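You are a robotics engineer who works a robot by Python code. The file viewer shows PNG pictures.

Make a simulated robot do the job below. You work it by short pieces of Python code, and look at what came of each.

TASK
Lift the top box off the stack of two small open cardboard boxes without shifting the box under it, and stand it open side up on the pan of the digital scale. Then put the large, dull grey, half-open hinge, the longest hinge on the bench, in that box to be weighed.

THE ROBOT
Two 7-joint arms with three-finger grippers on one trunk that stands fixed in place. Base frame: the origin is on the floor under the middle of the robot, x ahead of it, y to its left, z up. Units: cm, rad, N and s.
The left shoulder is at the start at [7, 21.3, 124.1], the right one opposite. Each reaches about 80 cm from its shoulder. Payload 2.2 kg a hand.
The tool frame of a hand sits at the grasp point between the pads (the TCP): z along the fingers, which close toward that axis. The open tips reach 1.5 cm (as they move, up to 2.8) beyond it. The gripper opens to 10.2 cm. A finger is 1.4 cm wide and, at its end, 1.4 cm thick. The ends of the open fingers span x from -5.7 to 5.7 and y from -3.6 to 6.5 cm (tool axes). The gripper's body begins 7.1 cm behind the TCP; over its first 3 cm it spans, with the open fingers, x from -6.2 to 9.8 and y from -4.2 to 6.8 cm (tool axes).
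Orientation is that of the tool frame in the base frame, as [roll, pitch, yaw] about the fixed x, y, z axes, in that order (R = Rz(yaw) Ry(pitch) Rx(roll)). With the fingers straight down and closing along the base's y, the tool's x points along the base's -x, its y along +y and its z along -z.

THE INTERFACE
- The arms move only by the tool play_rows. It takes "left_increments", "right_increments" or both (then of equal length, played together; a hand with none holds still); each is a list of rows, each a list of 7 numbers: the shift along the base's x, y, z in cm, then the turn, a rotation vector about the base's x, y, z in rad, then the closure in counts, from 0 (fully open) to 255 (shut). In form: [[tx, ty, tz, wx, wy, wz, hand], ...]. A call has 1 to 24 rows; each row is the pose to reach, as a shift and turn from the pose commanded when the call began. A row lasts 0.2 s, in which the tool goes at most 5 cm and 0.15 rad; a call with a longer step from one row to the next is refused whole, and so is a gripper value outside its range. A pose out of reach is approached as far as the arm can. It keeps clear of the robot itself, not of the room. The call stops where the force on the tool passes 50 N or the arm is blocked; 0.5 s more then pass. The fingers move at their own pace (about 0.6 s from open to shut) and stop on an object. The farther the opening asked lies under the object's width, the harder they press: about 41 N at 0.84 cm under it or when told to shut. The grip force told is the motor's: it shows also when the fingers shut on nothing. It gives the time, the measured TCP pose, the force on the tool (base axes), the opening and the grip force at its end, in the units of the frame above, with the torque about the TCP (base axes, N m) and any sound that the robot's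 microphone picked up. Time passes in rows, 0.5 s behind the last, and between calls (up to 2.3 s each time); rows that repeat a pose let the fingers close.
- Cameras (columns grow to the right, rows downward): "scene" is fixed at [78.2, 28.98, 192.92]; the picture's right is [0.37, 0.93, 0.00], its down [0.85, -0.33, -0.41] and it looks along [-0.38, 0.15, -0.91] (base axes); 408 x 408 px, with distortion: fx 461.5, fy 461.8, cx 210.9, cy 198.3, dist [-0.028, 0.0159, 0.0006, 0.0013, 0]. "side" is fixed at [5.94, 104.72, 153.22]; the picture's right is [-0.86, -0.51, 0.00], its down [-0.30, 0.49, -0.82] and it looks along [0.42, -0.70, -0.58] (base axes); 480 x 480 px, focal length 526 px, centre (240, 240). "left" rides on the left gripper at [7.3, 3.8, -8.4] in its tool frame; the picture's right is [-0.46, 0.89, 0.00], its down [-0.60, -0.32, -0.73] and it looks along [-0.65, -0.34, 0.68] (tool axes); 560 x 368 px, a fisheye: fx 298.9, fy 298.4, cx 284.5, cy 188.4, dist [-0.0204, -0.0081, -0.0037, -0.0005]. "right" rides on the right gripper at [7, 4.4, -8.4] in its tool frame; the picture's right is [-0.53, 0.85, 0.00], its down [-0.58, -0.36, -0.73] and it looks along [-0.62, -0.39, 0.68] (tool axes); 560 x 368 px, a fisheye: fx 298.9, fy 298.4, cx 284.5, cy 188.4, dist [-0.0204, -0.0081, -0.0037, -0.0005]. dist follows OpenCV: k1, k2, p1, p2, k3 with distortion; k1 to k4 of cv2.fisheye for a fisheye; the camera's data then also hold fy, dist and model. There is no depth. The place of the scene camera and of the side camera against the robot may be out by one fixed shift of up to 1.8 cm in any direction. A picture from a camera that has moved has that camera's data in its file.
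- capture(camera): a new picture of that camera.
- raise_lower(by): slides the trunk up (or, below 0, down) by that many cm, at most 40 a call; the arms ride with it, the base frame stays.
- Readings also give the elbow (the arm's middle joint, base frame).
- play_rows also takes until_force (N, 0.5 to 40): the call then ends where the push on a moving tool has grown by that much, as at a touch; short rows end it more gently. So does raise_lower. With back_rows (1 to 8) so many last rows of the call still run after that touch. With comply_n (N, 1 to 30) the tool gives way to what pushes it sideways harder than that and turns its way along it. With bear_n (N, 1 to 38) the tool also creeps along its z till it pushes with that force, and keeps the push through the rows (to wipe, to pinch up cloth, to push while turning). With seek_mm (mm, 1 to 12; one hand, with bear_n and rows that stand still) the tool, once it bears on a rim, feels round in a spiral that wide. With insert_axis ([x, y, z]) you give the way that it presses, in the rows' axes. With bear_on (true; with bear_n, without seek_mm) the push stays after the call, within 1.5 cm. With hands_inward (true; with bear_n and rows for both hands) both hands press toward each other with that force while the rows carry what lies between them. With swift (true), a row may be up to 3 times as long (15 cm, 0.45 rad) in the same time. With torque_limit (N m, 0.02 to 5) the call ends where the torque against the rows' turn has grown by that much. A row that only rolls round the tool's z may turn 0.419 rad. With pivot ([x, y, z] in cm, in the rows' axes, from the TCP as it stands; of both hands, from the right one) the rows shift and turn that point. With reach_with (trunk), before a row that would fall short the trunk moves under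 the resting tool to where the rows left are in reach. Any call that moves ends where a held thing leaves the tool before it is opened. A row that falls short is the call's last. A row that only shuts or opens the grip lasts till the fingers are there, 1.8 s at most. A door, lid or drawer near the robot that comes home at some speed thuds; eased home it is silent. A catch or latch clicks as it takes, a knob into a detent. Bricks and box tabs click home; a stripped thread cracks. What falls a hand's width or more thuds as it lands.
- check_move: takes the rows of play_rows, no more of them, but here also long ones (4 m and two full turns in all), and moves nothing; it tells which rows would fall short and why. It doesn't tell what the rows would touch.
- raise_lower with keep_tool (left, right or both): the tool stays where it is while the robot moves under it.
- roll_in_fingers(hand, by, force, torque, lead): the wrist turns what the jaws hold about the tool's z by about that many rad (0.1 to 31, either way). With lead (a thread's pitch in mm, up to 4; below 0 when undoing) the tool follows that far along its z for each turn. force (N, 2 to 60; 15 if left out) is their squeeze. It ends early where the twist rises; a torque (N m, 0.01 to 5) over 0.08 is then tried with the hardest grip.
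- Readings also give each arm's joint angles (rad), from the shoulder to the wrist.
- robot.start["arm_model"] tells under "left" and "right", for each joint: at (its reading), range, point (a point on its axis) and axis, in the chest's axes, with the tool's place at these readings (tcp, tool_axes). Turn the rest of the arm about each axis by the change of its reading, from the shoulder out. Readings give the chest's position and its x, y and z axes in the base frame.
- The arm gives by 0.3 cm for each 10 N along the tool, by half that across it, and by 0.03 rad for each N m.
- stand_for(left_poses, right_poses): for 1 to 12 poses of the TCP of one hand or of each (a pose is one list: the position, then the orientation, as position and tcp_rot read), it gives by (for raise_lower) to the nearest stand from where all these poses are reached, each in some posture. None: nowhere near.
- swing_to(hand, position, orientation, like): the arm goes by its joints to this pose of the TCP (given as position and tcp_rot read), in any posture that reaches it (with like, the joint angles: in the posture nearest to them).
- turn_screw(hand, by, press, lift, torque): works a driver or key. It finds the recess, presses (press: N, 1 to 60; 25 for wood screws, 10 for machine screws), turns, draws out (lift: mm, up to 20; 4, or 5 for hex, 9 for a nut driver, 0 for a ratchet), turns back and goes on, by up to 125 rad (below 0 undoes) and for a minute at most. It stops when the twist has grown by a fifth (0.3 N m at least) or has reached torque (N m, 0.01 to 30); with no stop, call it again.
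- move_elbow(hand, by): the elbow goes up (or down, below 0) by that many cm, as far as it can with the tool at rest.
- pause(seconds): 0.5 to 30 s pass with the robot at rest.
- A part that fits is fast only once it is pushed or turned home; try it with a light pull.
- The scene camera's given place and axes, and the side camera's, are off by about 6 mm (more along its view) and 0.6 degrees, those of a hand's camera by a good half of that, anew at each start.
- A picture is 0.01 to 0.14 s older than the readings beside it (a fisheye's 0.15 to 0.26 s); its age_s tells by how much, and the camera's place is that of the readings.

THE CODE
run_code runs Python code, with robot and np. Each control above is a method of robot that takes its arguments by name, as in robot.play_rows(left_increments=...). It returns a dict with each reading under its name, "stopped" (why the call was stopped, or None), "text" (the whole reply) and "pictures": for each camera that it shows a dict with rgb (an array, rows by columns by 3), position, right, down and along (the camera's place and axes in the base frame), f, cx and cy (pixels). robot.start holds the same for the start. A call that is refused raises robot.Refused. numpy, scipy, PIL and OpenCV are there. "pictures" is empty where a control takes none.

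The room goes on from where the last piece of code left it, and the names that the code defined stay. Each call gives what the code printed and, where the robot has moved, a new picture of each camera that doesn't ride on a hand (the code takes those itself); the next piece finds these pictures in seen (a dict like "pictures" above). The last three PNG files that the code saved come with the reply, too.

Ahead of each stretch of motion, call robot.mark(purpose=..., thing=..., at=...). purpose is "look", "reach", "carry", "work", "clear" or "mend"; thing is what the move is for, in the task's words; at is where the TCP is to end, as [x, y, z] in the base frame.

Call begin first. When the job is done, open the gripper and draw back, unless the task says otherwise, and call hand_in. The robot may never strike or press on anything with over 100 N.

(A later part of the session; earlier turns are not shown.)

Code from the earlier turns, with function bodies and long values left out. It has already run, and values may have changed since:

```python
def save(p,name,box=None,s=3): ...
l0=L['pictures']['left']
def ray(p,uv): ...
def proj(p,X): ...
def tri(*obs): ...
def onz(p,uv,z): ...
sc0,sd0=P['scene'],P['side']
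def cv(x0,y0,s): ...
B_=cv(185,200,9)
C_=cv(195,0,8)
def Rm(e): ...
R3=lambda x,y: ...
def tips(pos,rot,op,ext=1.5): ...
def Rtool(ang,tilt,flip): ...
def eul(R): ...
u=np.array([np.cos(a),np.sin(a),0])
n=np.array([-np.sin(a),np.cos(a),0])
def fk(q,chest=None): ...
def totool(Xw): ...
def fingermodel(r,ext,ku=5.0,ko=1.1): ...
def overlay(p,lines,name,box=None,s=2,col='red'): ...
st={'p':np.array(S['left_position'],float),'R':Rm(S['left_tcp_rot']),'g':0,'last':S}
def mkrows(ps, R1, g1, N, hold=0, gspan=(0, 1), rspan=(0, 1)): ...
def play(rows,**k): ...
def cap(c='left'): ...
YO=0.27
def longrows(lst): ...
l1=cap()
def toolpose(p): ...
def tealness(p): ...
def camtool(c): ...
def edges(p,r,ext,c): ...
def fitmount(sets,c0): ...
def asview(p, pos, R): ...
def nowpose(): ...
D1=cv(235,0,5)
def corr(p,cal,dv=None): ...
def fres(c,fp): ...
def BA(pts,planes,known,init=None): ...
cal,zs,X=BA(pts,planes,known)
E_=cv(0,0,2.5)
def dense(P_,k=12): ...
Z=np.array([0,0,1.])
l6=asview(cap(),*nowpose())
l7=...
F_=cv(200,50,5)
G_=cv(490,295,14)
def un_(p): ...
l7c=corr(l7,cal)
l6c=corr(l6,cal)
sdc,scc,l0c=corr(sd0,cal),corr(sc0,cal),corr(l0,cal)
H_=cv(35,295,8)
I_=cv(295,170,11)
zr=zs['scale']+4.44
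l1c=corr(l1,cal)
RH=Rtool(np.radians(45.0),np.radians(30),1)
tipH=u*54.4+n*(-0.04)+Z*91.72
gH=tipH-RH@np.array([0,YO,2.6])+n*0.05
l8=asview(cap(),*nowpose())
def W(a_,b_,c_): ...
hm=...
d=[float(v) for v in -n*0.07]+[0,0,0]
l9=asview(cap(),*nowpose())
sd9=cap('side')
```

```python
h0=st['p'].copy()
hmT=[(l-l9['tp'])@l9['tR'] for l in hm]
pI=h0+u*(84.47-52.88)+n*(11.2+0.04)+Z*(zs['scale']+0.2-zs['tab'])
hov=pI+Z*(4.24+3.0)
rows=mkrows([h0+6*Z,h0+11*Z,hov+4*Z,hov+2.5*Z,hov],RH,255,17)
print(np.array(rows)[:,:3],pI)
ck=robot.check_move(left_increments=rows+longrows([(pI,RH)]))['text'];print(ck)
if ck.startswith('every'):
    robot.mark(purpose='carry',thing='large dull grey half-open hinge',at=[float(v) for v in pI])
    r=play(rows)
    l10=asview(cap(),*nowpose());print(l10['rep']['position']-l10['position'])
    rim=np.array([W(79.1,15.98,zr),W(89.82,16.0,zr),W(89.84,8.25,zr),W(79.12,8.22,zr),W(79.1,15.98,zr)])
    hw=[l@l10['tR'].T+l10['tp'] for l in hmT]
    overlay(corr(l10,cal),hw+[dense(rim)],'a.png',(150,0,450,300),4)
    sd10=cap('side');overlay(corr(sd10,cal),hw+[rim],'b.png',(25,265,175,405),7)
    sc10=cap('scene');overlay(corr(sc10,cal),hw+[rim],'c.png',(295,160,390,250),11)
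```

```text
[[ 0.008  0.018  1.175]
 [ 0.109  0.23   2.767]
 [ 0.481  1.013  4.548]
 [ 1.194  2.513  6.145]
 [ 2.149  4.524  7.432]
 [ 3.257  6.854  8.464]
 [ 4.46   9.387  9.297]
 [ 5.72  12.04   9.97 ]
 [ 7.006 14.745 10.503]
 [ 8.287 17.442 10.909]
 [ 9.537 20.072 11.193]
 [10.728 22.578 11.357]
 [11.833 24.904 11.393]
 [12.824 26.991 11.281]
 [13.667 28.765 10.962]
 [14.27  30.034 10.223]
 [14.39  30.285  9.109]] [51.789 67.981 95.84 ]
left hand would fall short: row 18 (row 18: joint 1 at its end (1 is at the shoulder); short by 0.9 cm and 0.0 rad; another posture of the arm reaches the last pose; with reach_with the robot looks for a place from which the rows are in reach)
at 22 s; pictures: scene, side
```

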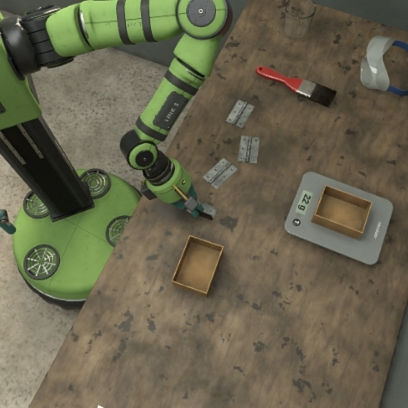

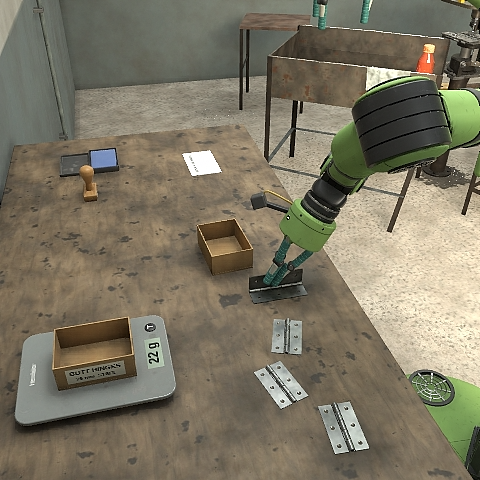

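```python
hov=pI+Z*(4.24+5.0)
rows=mkrows([h0+6*Z,h0+11*Z,hov+1.5*Z-0.25*(hov-h0)*[1,1,0],hov],RH,255,16)
ck=robot.check_move(left_increments=rows+longrows([(pI+3.5*Z,RH)]))['text'];print(ck,np.array(rows)[:,2])
if ck.startswith('every'):
    robot.mark(purpose='carry',thing='large dull grey half-open hinge',at=[float(v) for v in pI])
    r=play(rows)
    l10=asview(cap(),*nowpose());print(l10['rep']['position']-l10['position'])
    rim=np.array([W(79.1,15.98,zr),W(89.82,16.0,zr),W(89.84,8.25,zr),W(79.12,8.22,zr),W(79.1,15.98,zr)])
    hw=[l@l10['tR'].T+l10['tp'] for l in hmT]
    overlay(corr(l10,cal),hw+[dense(rim)],'a.png',(150,0,450,300),4)
    sd10=cap('side');overlay(corr(sd10,cal),hw+[rim],'b.png',(25,265,175,405),7)
    sc10=cap('scene');overlay(corr(sc10,cal),hw+[rim],'c.png',(295,160,390,250),11)
```

```text
every row is in reach [ 1.249  2.971  4.968  6.805  8.228  9.289 10.081 10.667 11.087 11.368
 11.53  11.588 11.556 11.45  11.289 11.109]
time: 26.3
left_position: [51.93, 67.95, 105.23]
left_tcp_rot: [3.14, -0.526, 0.788]
left_contact_force: [0.2, -0.7, -1.2]
left_torque: [0.03, 0.03, 0.0]
left_opening: 0.3
left_gripper_force: 39.9
left_joint angles: [-0.953, 2.018, 0.443, 0.969, 1.841, -0.819, -2.597]
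left_elbow: [20.05, 47.91, 130.18]
left joints allow a turn about the tool's z of: [0.349, -5.934]
trunk travel left (down, up): [-77.8, 16.2]
chest position: [-0.1, -0.04, 124.03]
chest axes: [[1.0, 0.0, 0.0], [0.0, 1.0, -0.0001], [0.0, 0.0001, 1.0]]
stopped None cmd [ 51.789  67.981 105.08 ] [ 3.142 -0.524  0.785]
[0.067 0.081 0.005]
at 26 s; pictures: scene, side, a.png, b.png, c.png
```

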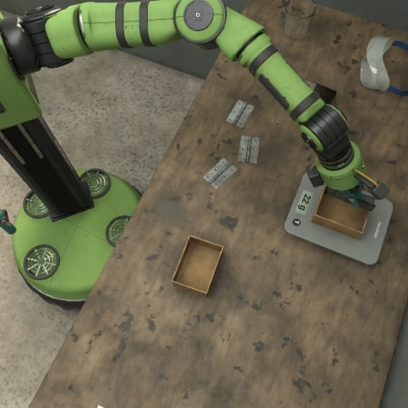

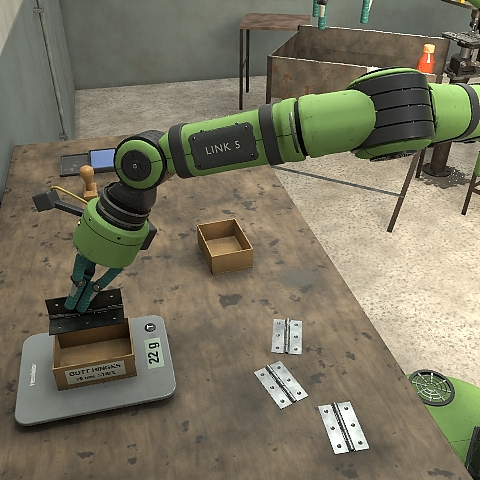

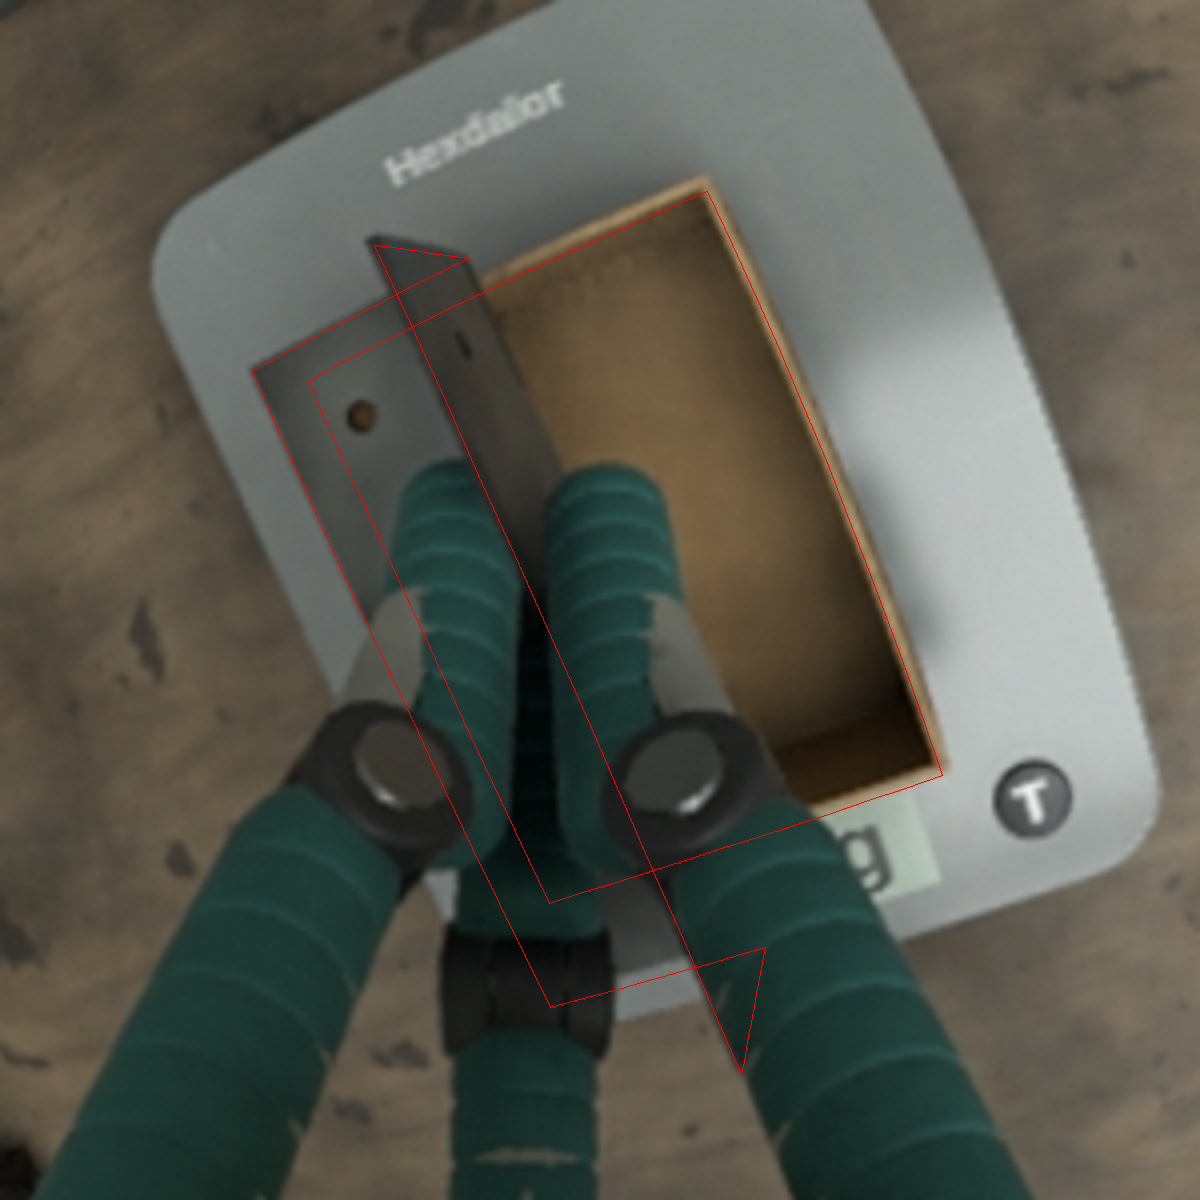

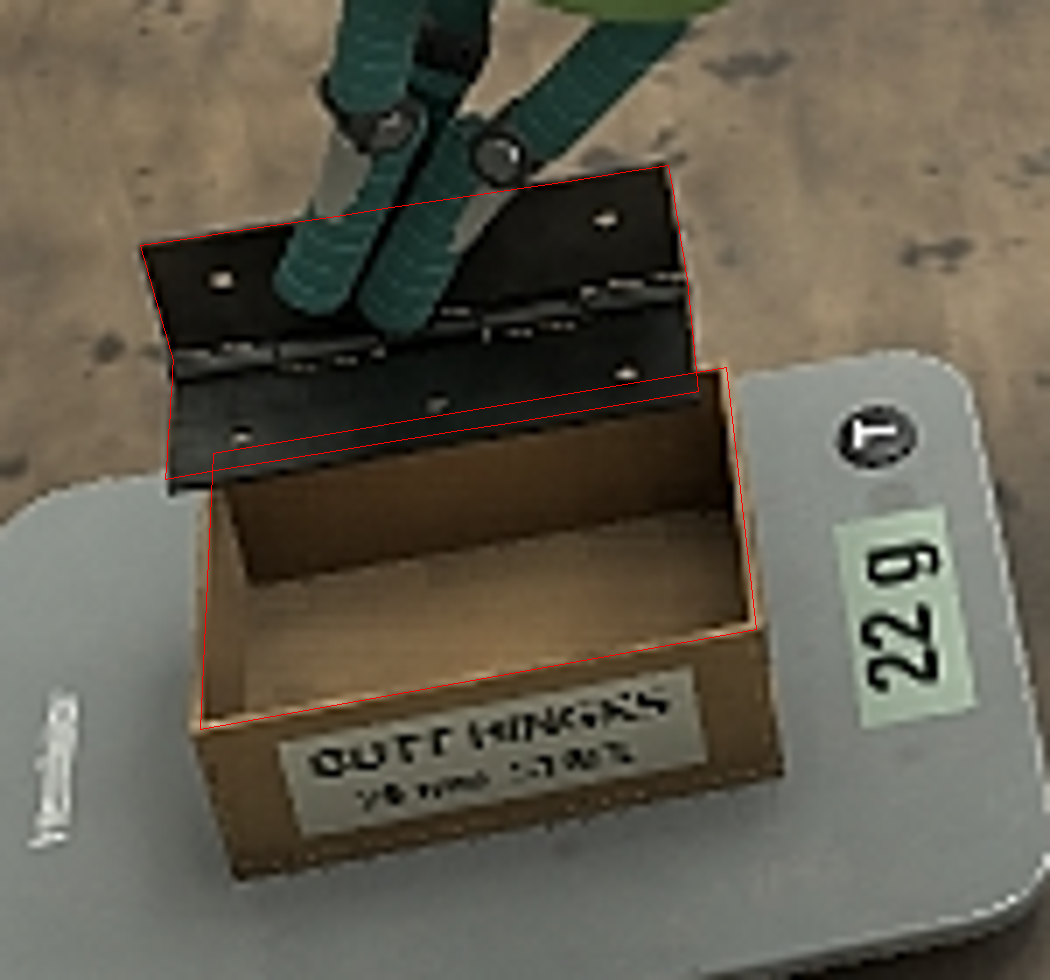

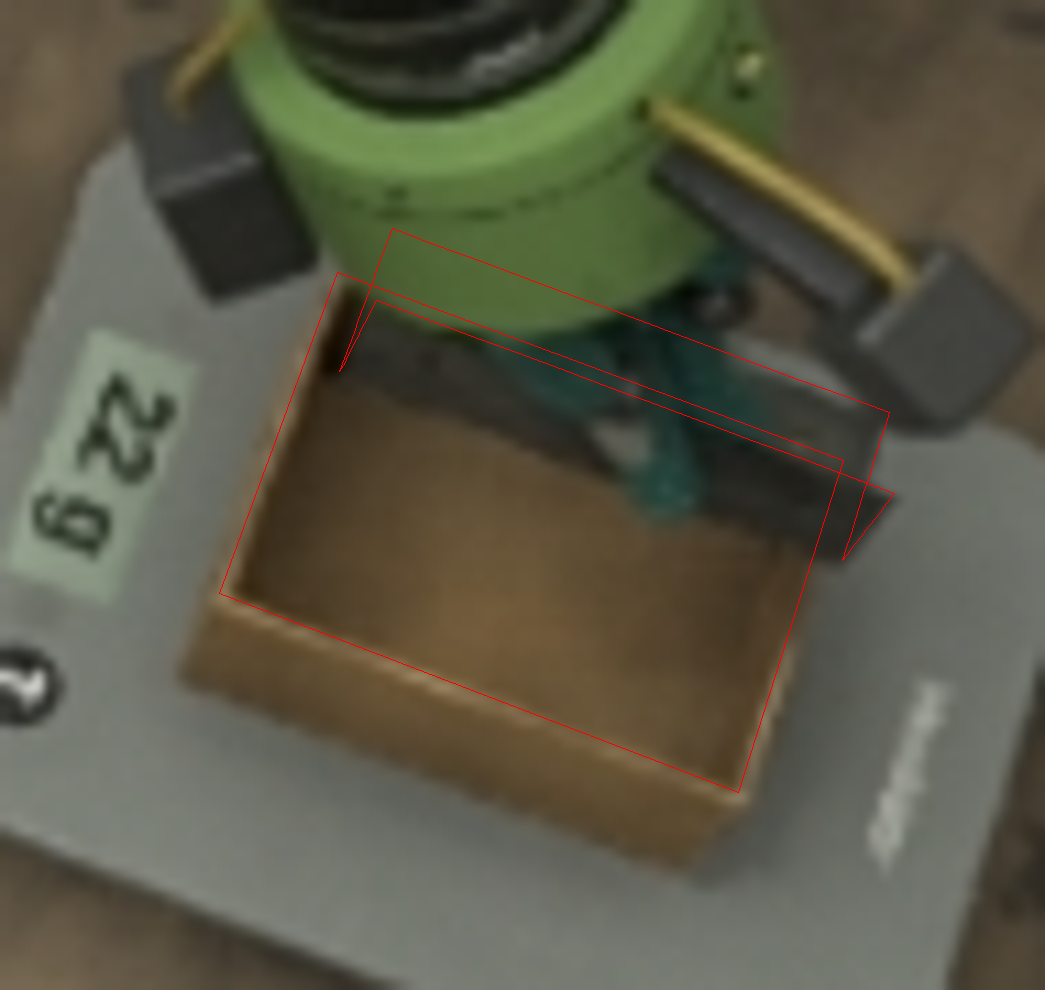

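```python
robot.mark(purpose='carry',thing='large dull grey half-open hinge',at=[float(v) for v in pI])
r=robot.raise_lower(by=-4.2);print(r['text']);st['last']=r;st['p']=st['p']-4.2*Z
l11=asview(cap(),*nowpose());print(l11['rep']['position']-l11['position'])
hw=[l@l11['tR'].T+l11['tp'] for l in hmT]
def gam(p,g=0.65): q=dict(p);q['rgb']=(255*(p['rgb']/255.)**g).astype(np.uint8);return q
save(gam(l11),'a.png',(190,10,430,270),5)
sd11=cap('side');save(gam(sd11),'b.png',(35,295,155,400),9)
sc11=cap('scene');save(gam(sc11),'c.png',(300,175,380,245),13)
```

```text
time: 27.6
left_position: [51.86, 67.93, 100.96]
left_tcp_rot: [3.14, -0.526, 0.788]
left_contact_force: [-0.2, -0.1, -1.0]
left_torque: [0.01, 0.0, 0.03]
left_opening: 0.3
left_gripper_force: 40.2
left_joint angles: [-0.949, 2.025, 0.428, 0.969, 1.855, -0.812, -2.599]
left_elbow: [19.89, 47.81, 126.03]
right_position: [45.19, 2.27, 125.27]
right_tcp_rot: [-3.141, -0.001, 3.141]
right_contact_force: [0.7, -0.3, 0.4]
right_torque: [0.02, -0.03, -0.04]
right_opening: 9.97
right_gripper_force: 0.1
right_joint angles: [2.037, 0.051, -1.314, 1.119, -1.241, 2.004, -1.939]
right_elbow: [33.72, -20.07, 134.01]
trunk travel left (down, up): [-73.6, 20.4]
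chest position: [-0.07, -0.08, 119.82]
chest axes: [[1.0, 0.0, 0.0002], [0.0, 1.0, 0.0], [-0.0002, 0.0, 1.0]]
[0.312 0.011 0.03 ]
at 28 s; pictures: scene, side, a.png, b.png, c.png
```

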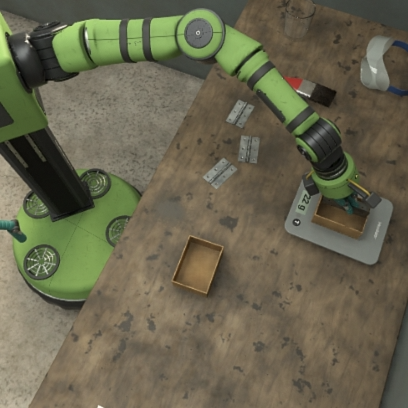

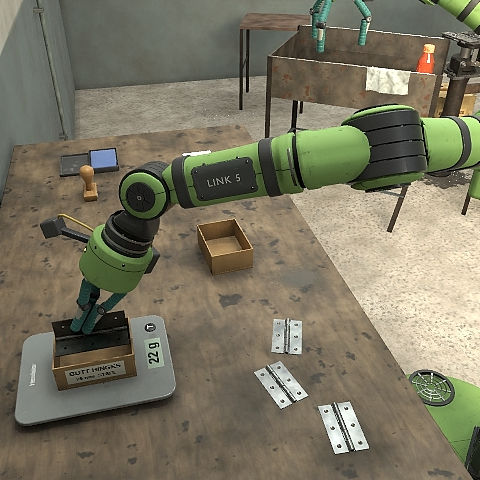

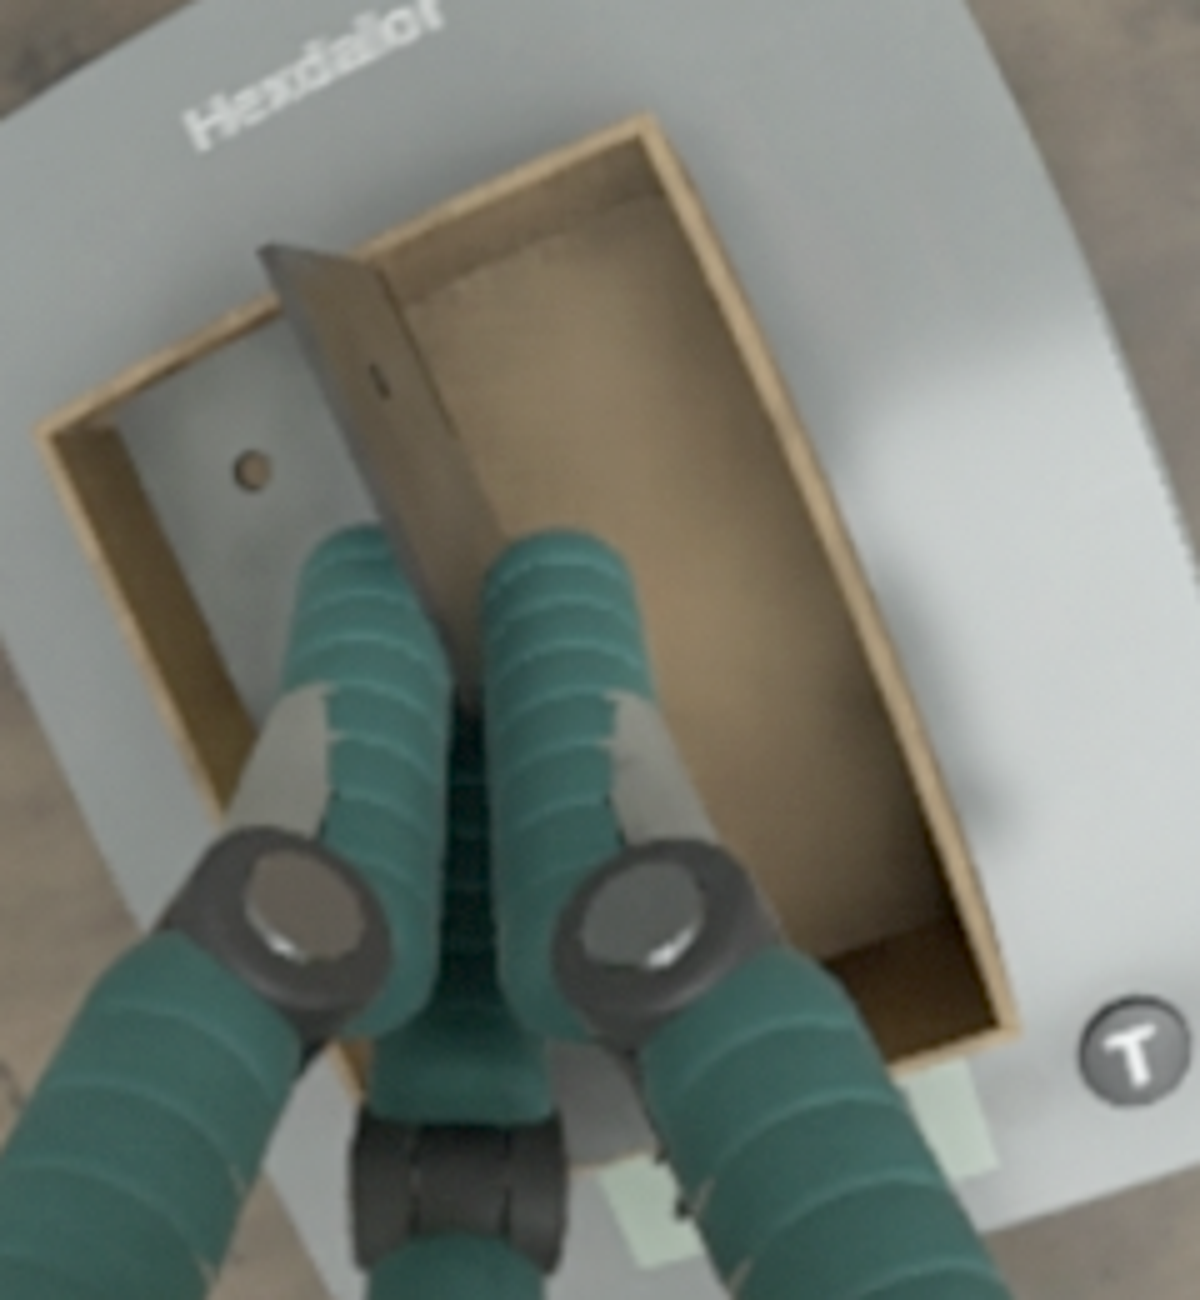

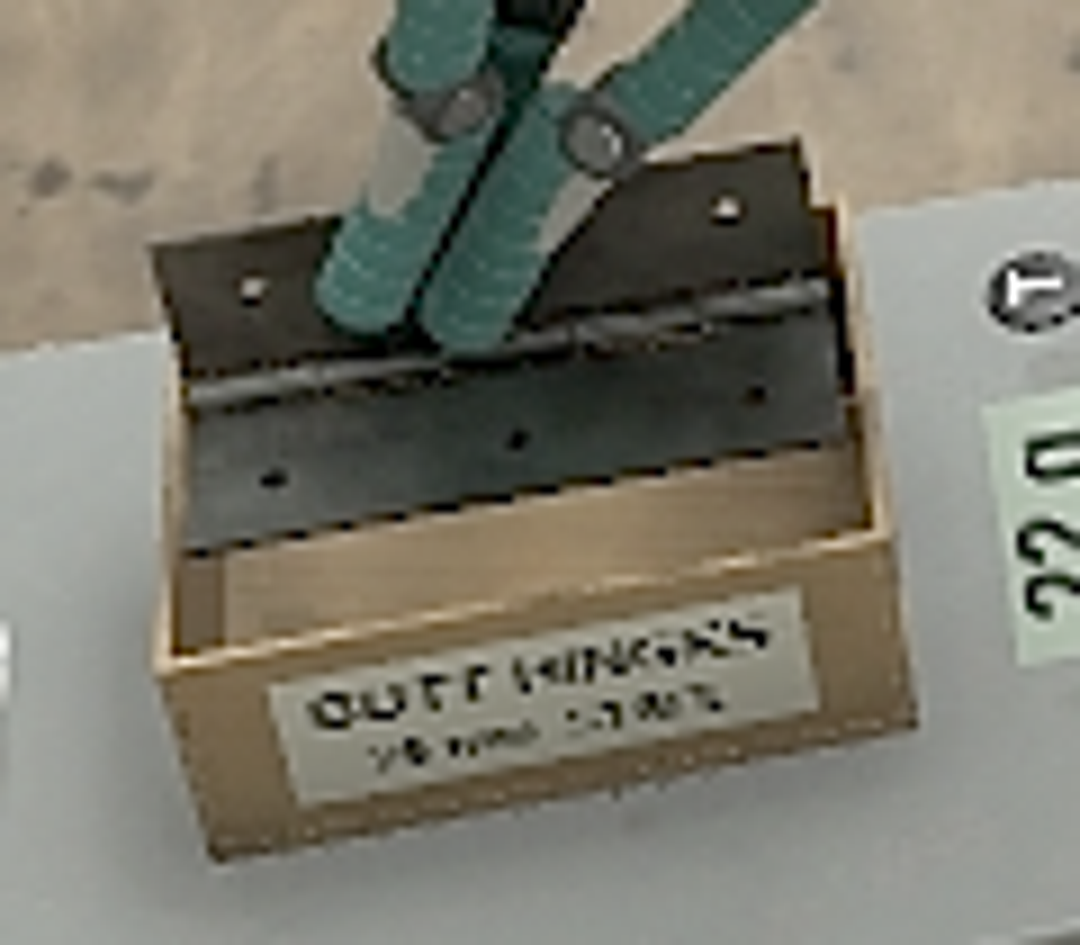

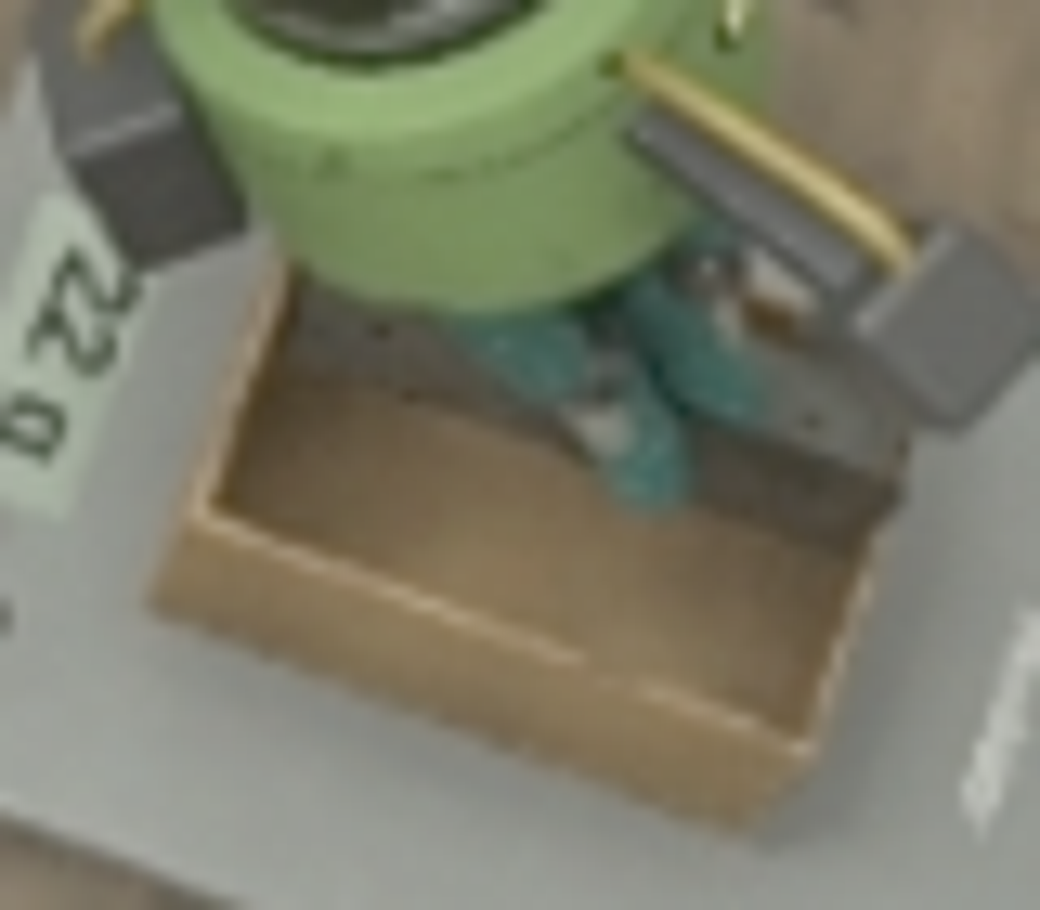

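```python
J_=cv(190,10,5);K_=cv(35,295,9);lc=corr(l11,cal)
zh=90.2+l11['tp'][2]-l9['tp'][2];print(zh,zr)
print('box inner',[un_(onz(lc,J_(*q),zr)) for q in [(54,437),(372,260),(638,137),(1000,1026),(890,1066)]])
print('hinge',[un_(onz(lc,J_(*q),zh)) for q in [(112,412),(378,268),(610,1161),(253,470)]])
print('side box',[un_(onz(sdc,K_(*q),zr)) for q in [(174,657),(872,531)]])
print('side hinge',[un_(onz(sdc,K_(*q),zh)) for q in [(182,551),(842,438),(274,478),(517,438),(755,396)]])
```

```text
97.0943135700031 96.09767515890373
box inner [array([89.78, 15.8 , 96.1 ]), array([89.85, 11.48, 96.1 ]), array([89.87,  8.34, 96.1 ]), array([79.39,  8.26, 96.1 ]), array([79.34,  9.62, 96.1 ])]
hinge [array([89.5 , 14.52, 97.09]), array([89.55, 11.2 , 97.09]), array([79.67, 12.85, 97.09]), array([88.21, 13.31, 97.09])]
side box [array([89.73, 15.81, 96.1 ]), array([79.25, 15.77, 96.1 ])]
side hinge [array([89.46, 14.62, 97.09]), array([79.51, 14.66, 97.09]), array([88.13, 13.41, 97.09]), array([84.46, 13.44, 97.09]), array([80.79, 13.41, 97.09])]
at 28 s; pictures: none, as the robot has not moved
```

```python
rows=[[0,0,-z,0,0,0,255] for z in (0.4,0.8,1.2,1.7,2.2,2.7,3.2,3.7,4.2,4.55,4.8,4.95,5.1,5.2)]
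ck=robot.check_move(left_increments=rows)['text'];print(ck)
if ck.startswith('every'):
    pc=st['p'].copy()
    robot.mark(purpose='carry',thing='large dull grey half-open hinge',at=[float(v) for v in pI])
    r=play(rows,until_force=2.2)
    l12=asview(cap(),*nowpose());save(gam(l12),'a.png',(150,0,480,330),4)
    save(gam(cap('side')),'b.png',(35,285,175,405),8)
    save(gam(cap('scene')),'c.png',(290,170,385,250),11)
```

```text
every row is in reach
time: 30.8
left_position: [51.9, 67.96, 96.13]
left_tcp_rot: [3.14, -0.526, 0.788]
left_contact_force: [-0.4, -1.0, -0.3]
left_torque: [-0.01, -0.01, 0.02]
left_opening: 0.3
left_gripper_force: 39.9
left_joint angles: [-1.105, 2.03, 0.457, 0.946, 1.888, -0.7, -2.585]
left_elbow: [21.08, 47.69, 124.14]
left joints allow a turn about the tool's z of: [0.349, -5.934]
trunk travel left (down, up): [-73.6, 20.4]
chest position: [-0.03, -0.09, 119.81]
chest axes: [[1.0, 0.0, -0.0002], [0.0, 1.0, 0.0001], [0.0002, -0.0001, 1.0]]
stopped in row 14 (left hand): the force on the tool changed by as much as was asked; the commanded pose now lies on the row's line, as far along as the tool got
stopped stopped in row 14 (left hand): the force on the tool changed by as much as was asked; the commanded pose now lies on the row's line, as far along as the tool got cmd [51.9  67.96 96.13] [ 3.14  -0.526  0.788]
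at 31 s; pictures: scene, side, a.png, b.png, c.png
```

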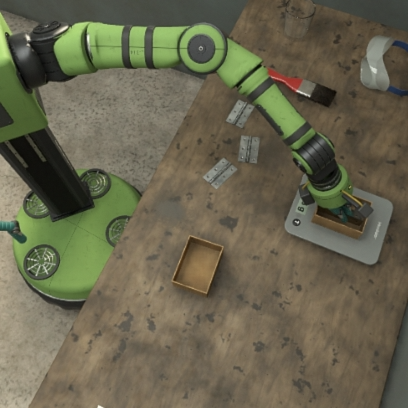

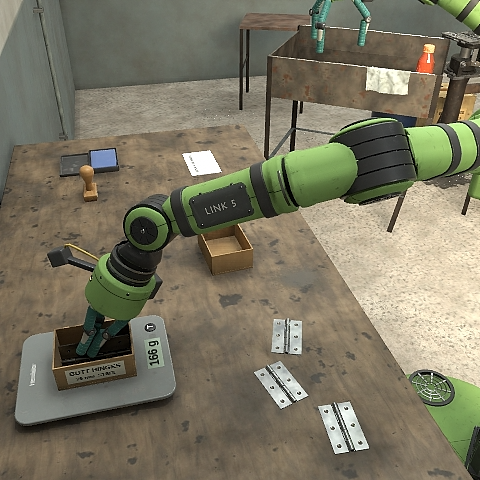

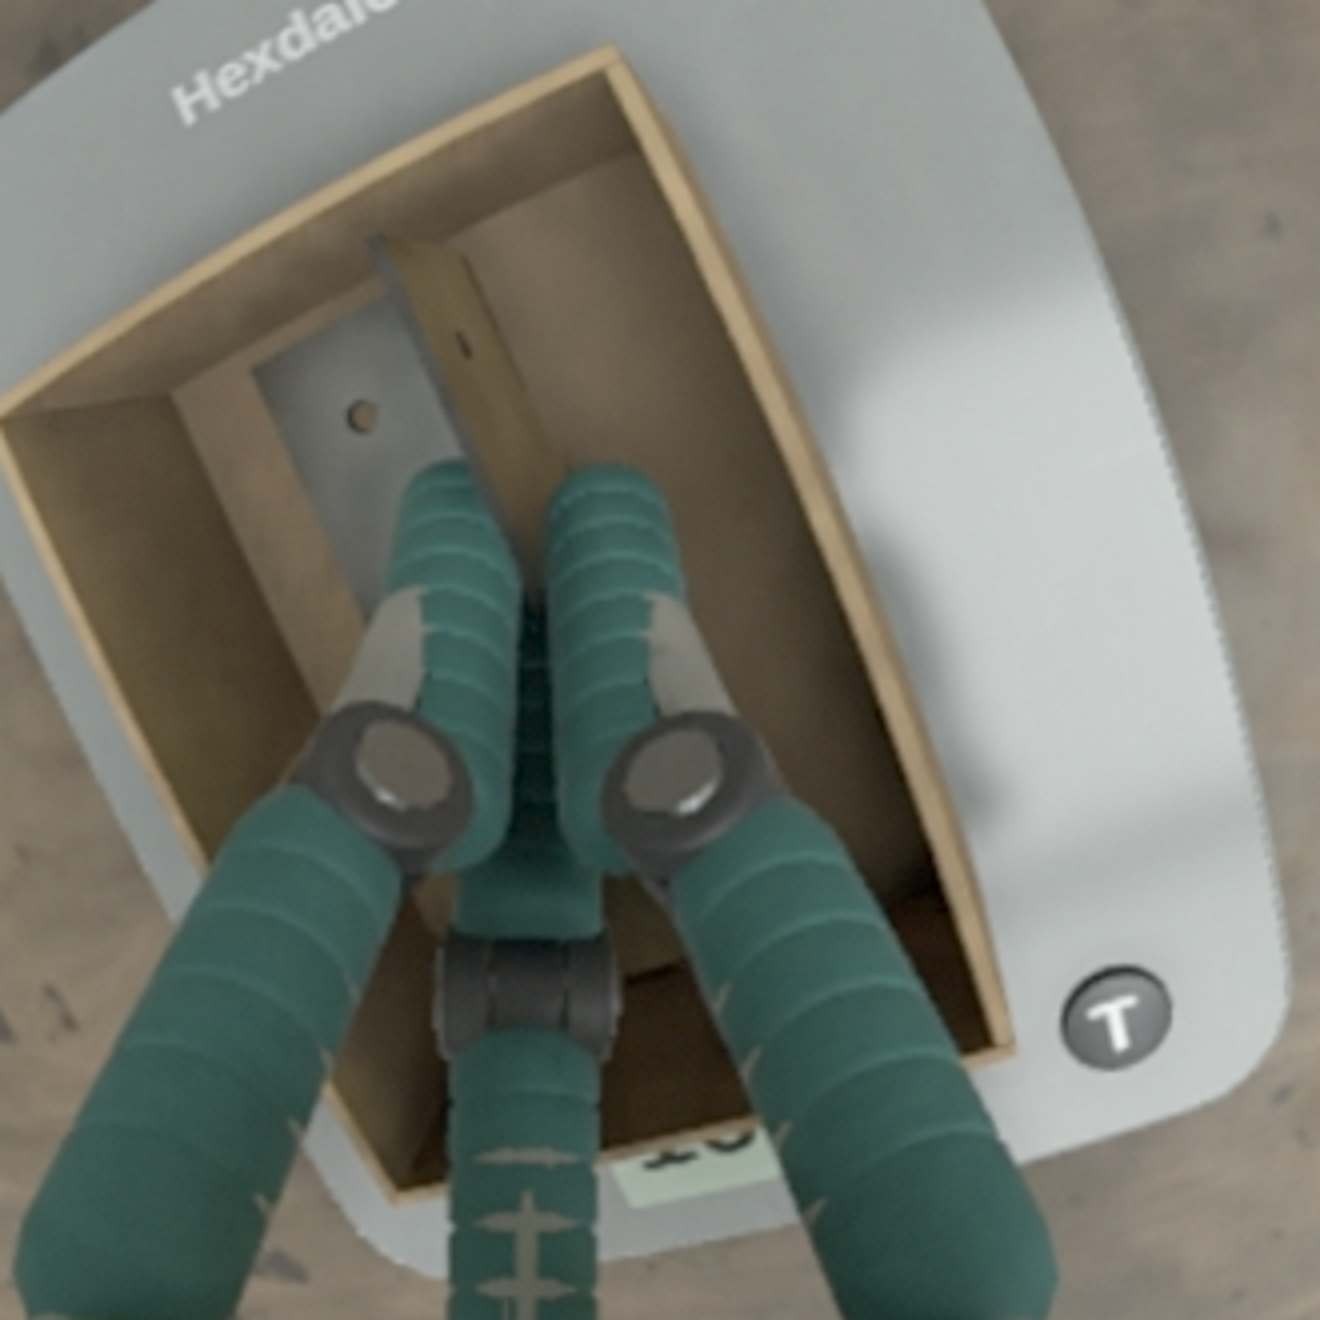

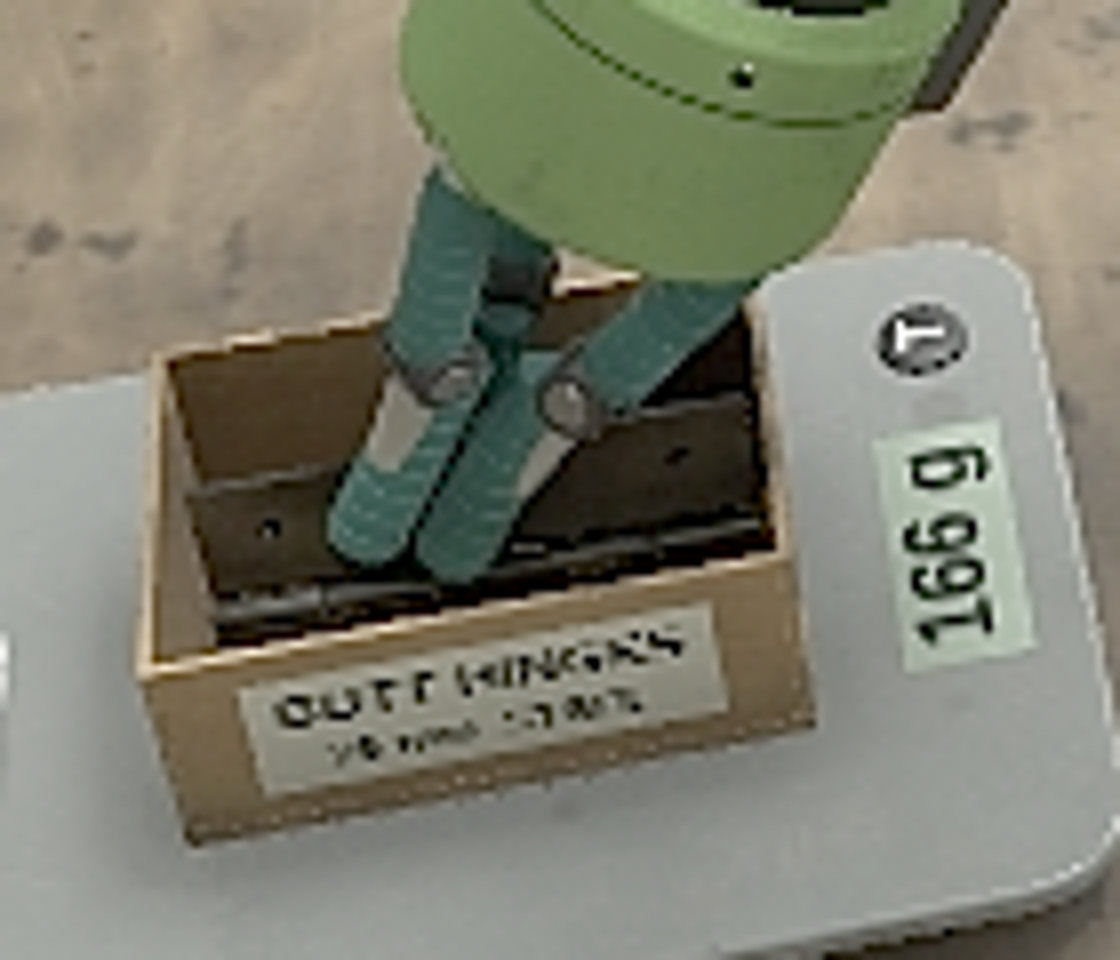

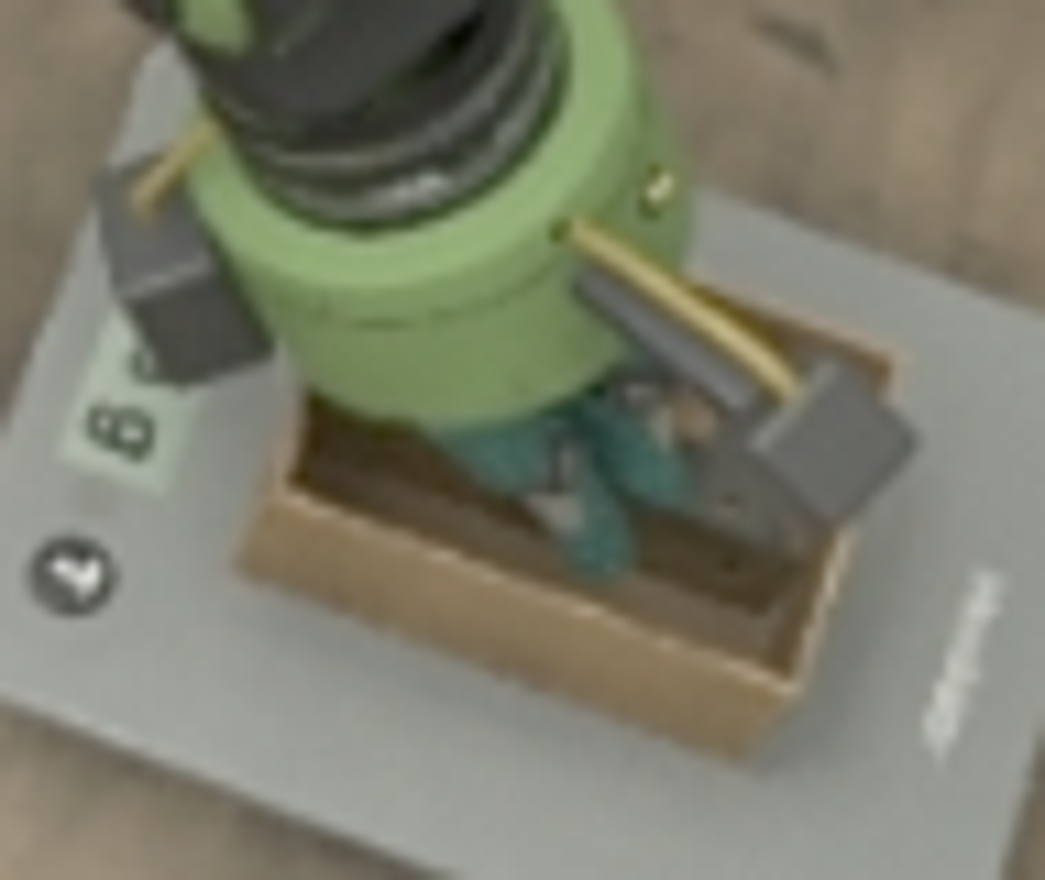

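```python
st['p']=np.array([pc[0],pc[1],96.0]);st['R']=RH.copy();p0=st['p'].copy()
end=p0+16*Z-u*9
rows=[[0,0,0,0,0,0,g] for g in (228,202)]
rows+=[[float(v) for v in Z*z-u*b]+[0,0,0,g] for z,b,g in [(0.5,0,202),(1.7,0,202),(3.4,0.1,202),(5.5,0.5,202),(7.8,1.5,202),(10.1,3.0,185),(12.2,4.8,140),(14.0,6.6,85),(15.3,8.1,35),(16,9,0)]]
ck=robot.check_move(left_increments=rows)['text'];print(ck)
if ck.startswith('every'):
    robot.mark(purpose='clear',thing='large dull grey half-open hinge',at=[float(v) for v in end])
    r=play(rows)
    sdE,scE=cap('side'),cap('scene')
    save(gam(sdE),'a.png',(5,200,390,470),3)
    save(np.hstack([sc0['rgb'][150:310,150:408],scE['rgb'][150:310,150:408]]),'b.png',None,3)
    save(gam(cap()),'c.png',None,2.5)
```

```text
every row is in reach
time: 34.3
left_position: [45.63, 61.51, 112.21]
left_tcp_rot: [-3.14, -0.521, 0.781]
left_contact_force: [0.5, 0.1, 1.0]
left_torque: [-0.03, -0.05, 0.01]
left_opening: 10.01
left_gripper_force: 0.0
left_joint angles: [-0.08, 1.819, 0.161, 1.501, 1.449, -1.285, -2.351]
left_elbow: [10.45, 50.39, 127.71]
left joints allow a turn about the tool's z of: [0.524, -5.236]
trunk travel left (down, up): [-73.6, 20.4]
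chest position: [-0.05, -0.09, 119.82]
chest axes: [[1.0, 0.0, 0.0], [0.0, 1.0, 0.0001], [0.0, -0.0001, 1.0]]
stopped None cmd [ 45.425  61.617 112.   ] [ 3.142 -0.524  0.785]
at 34 s; pictures: scene, side, a.png, b.png, c.png
```

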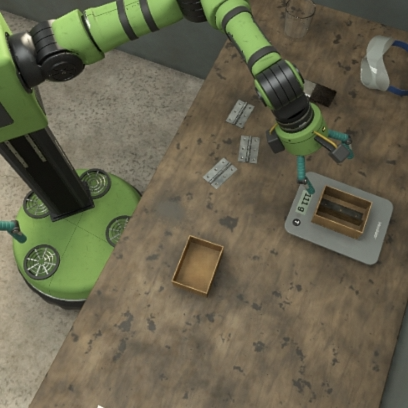

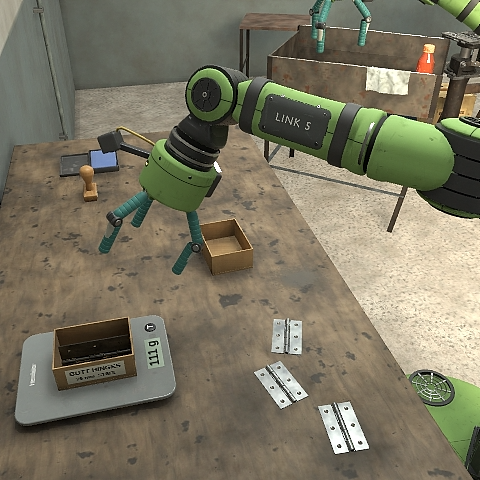

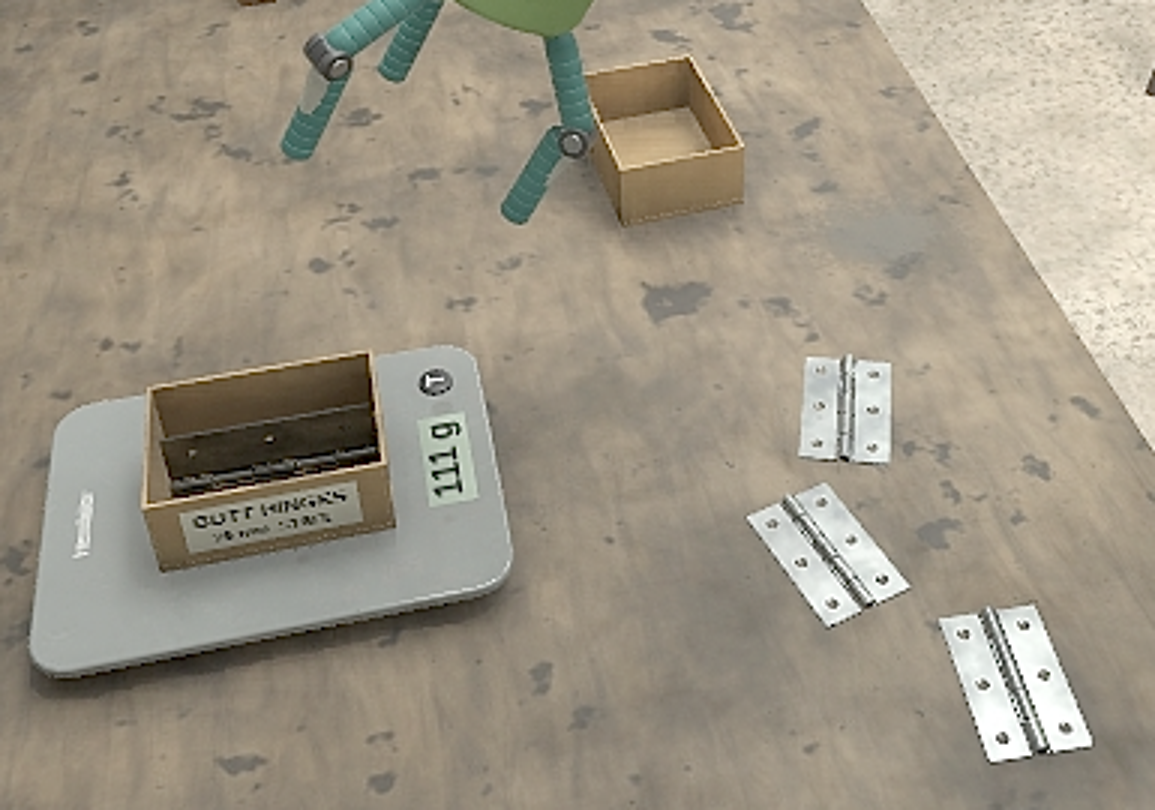

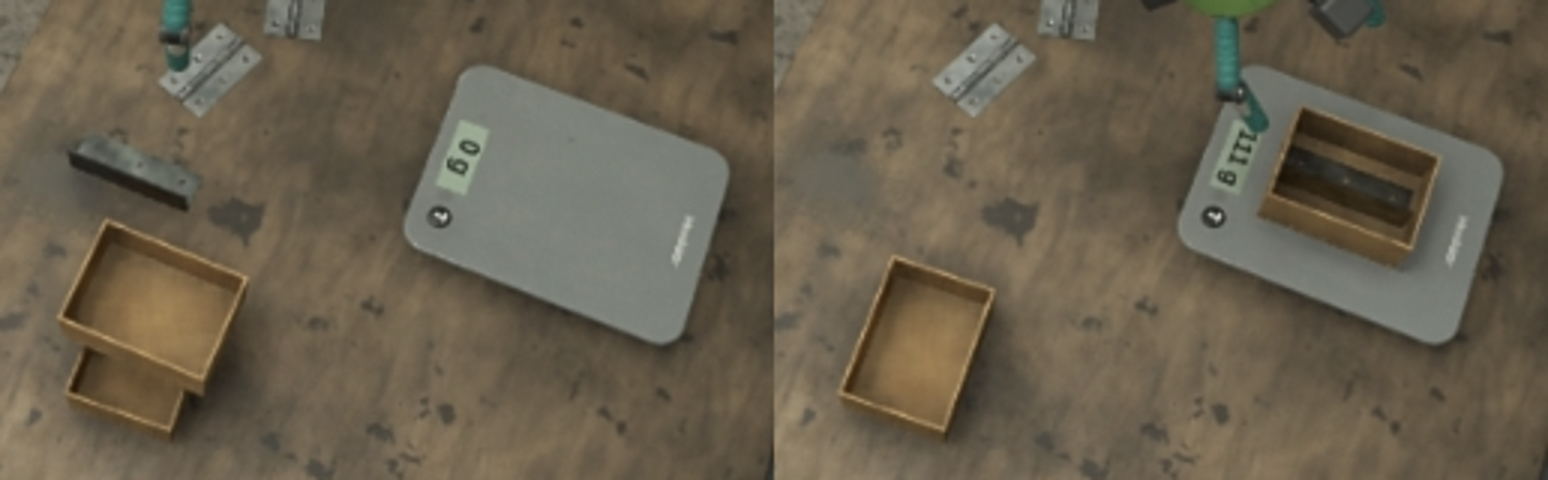

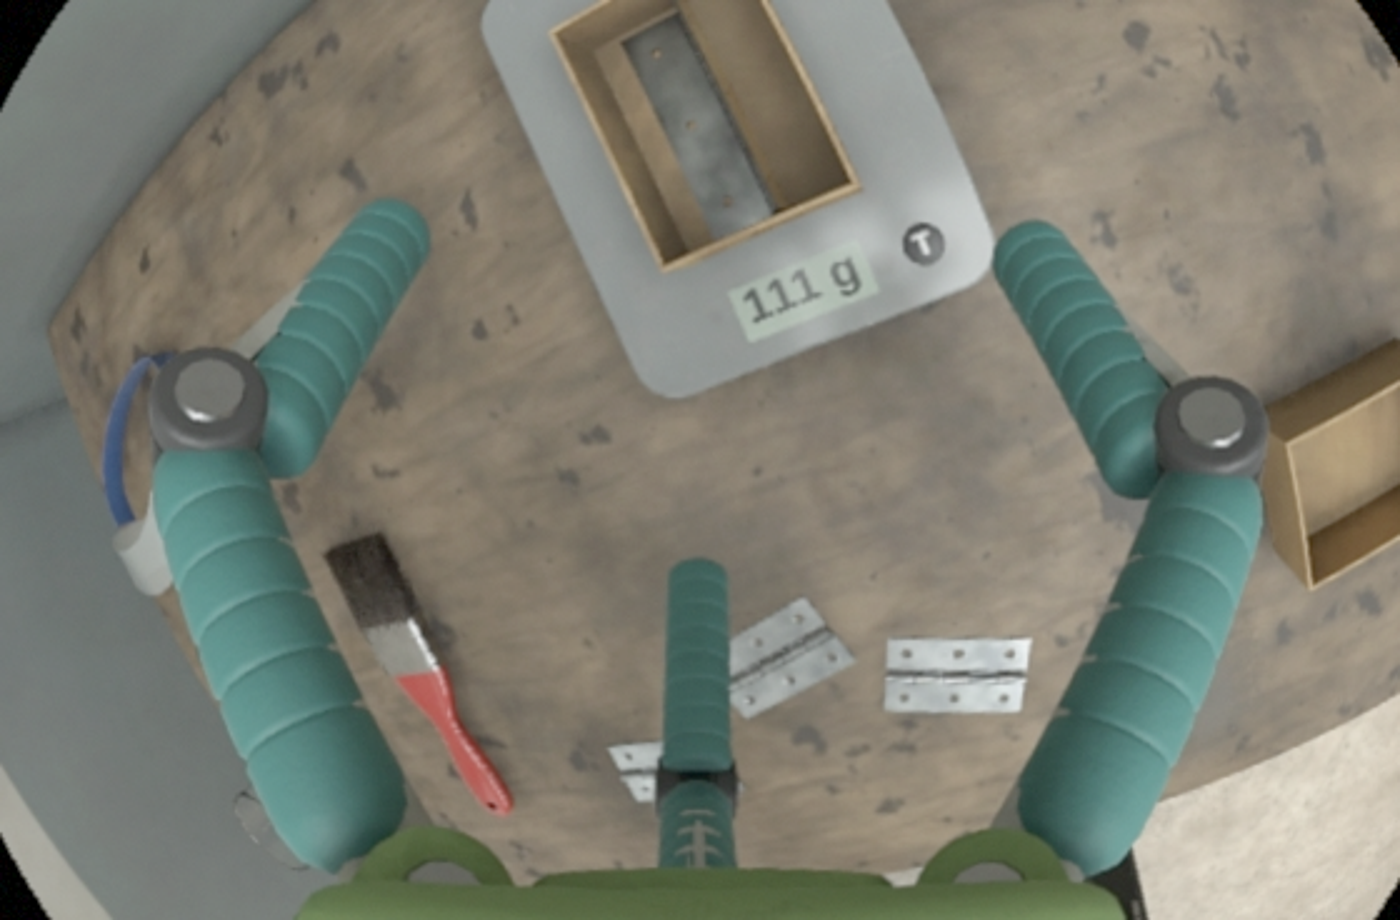

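Request:
hand_in()

```text
Handed in.
```

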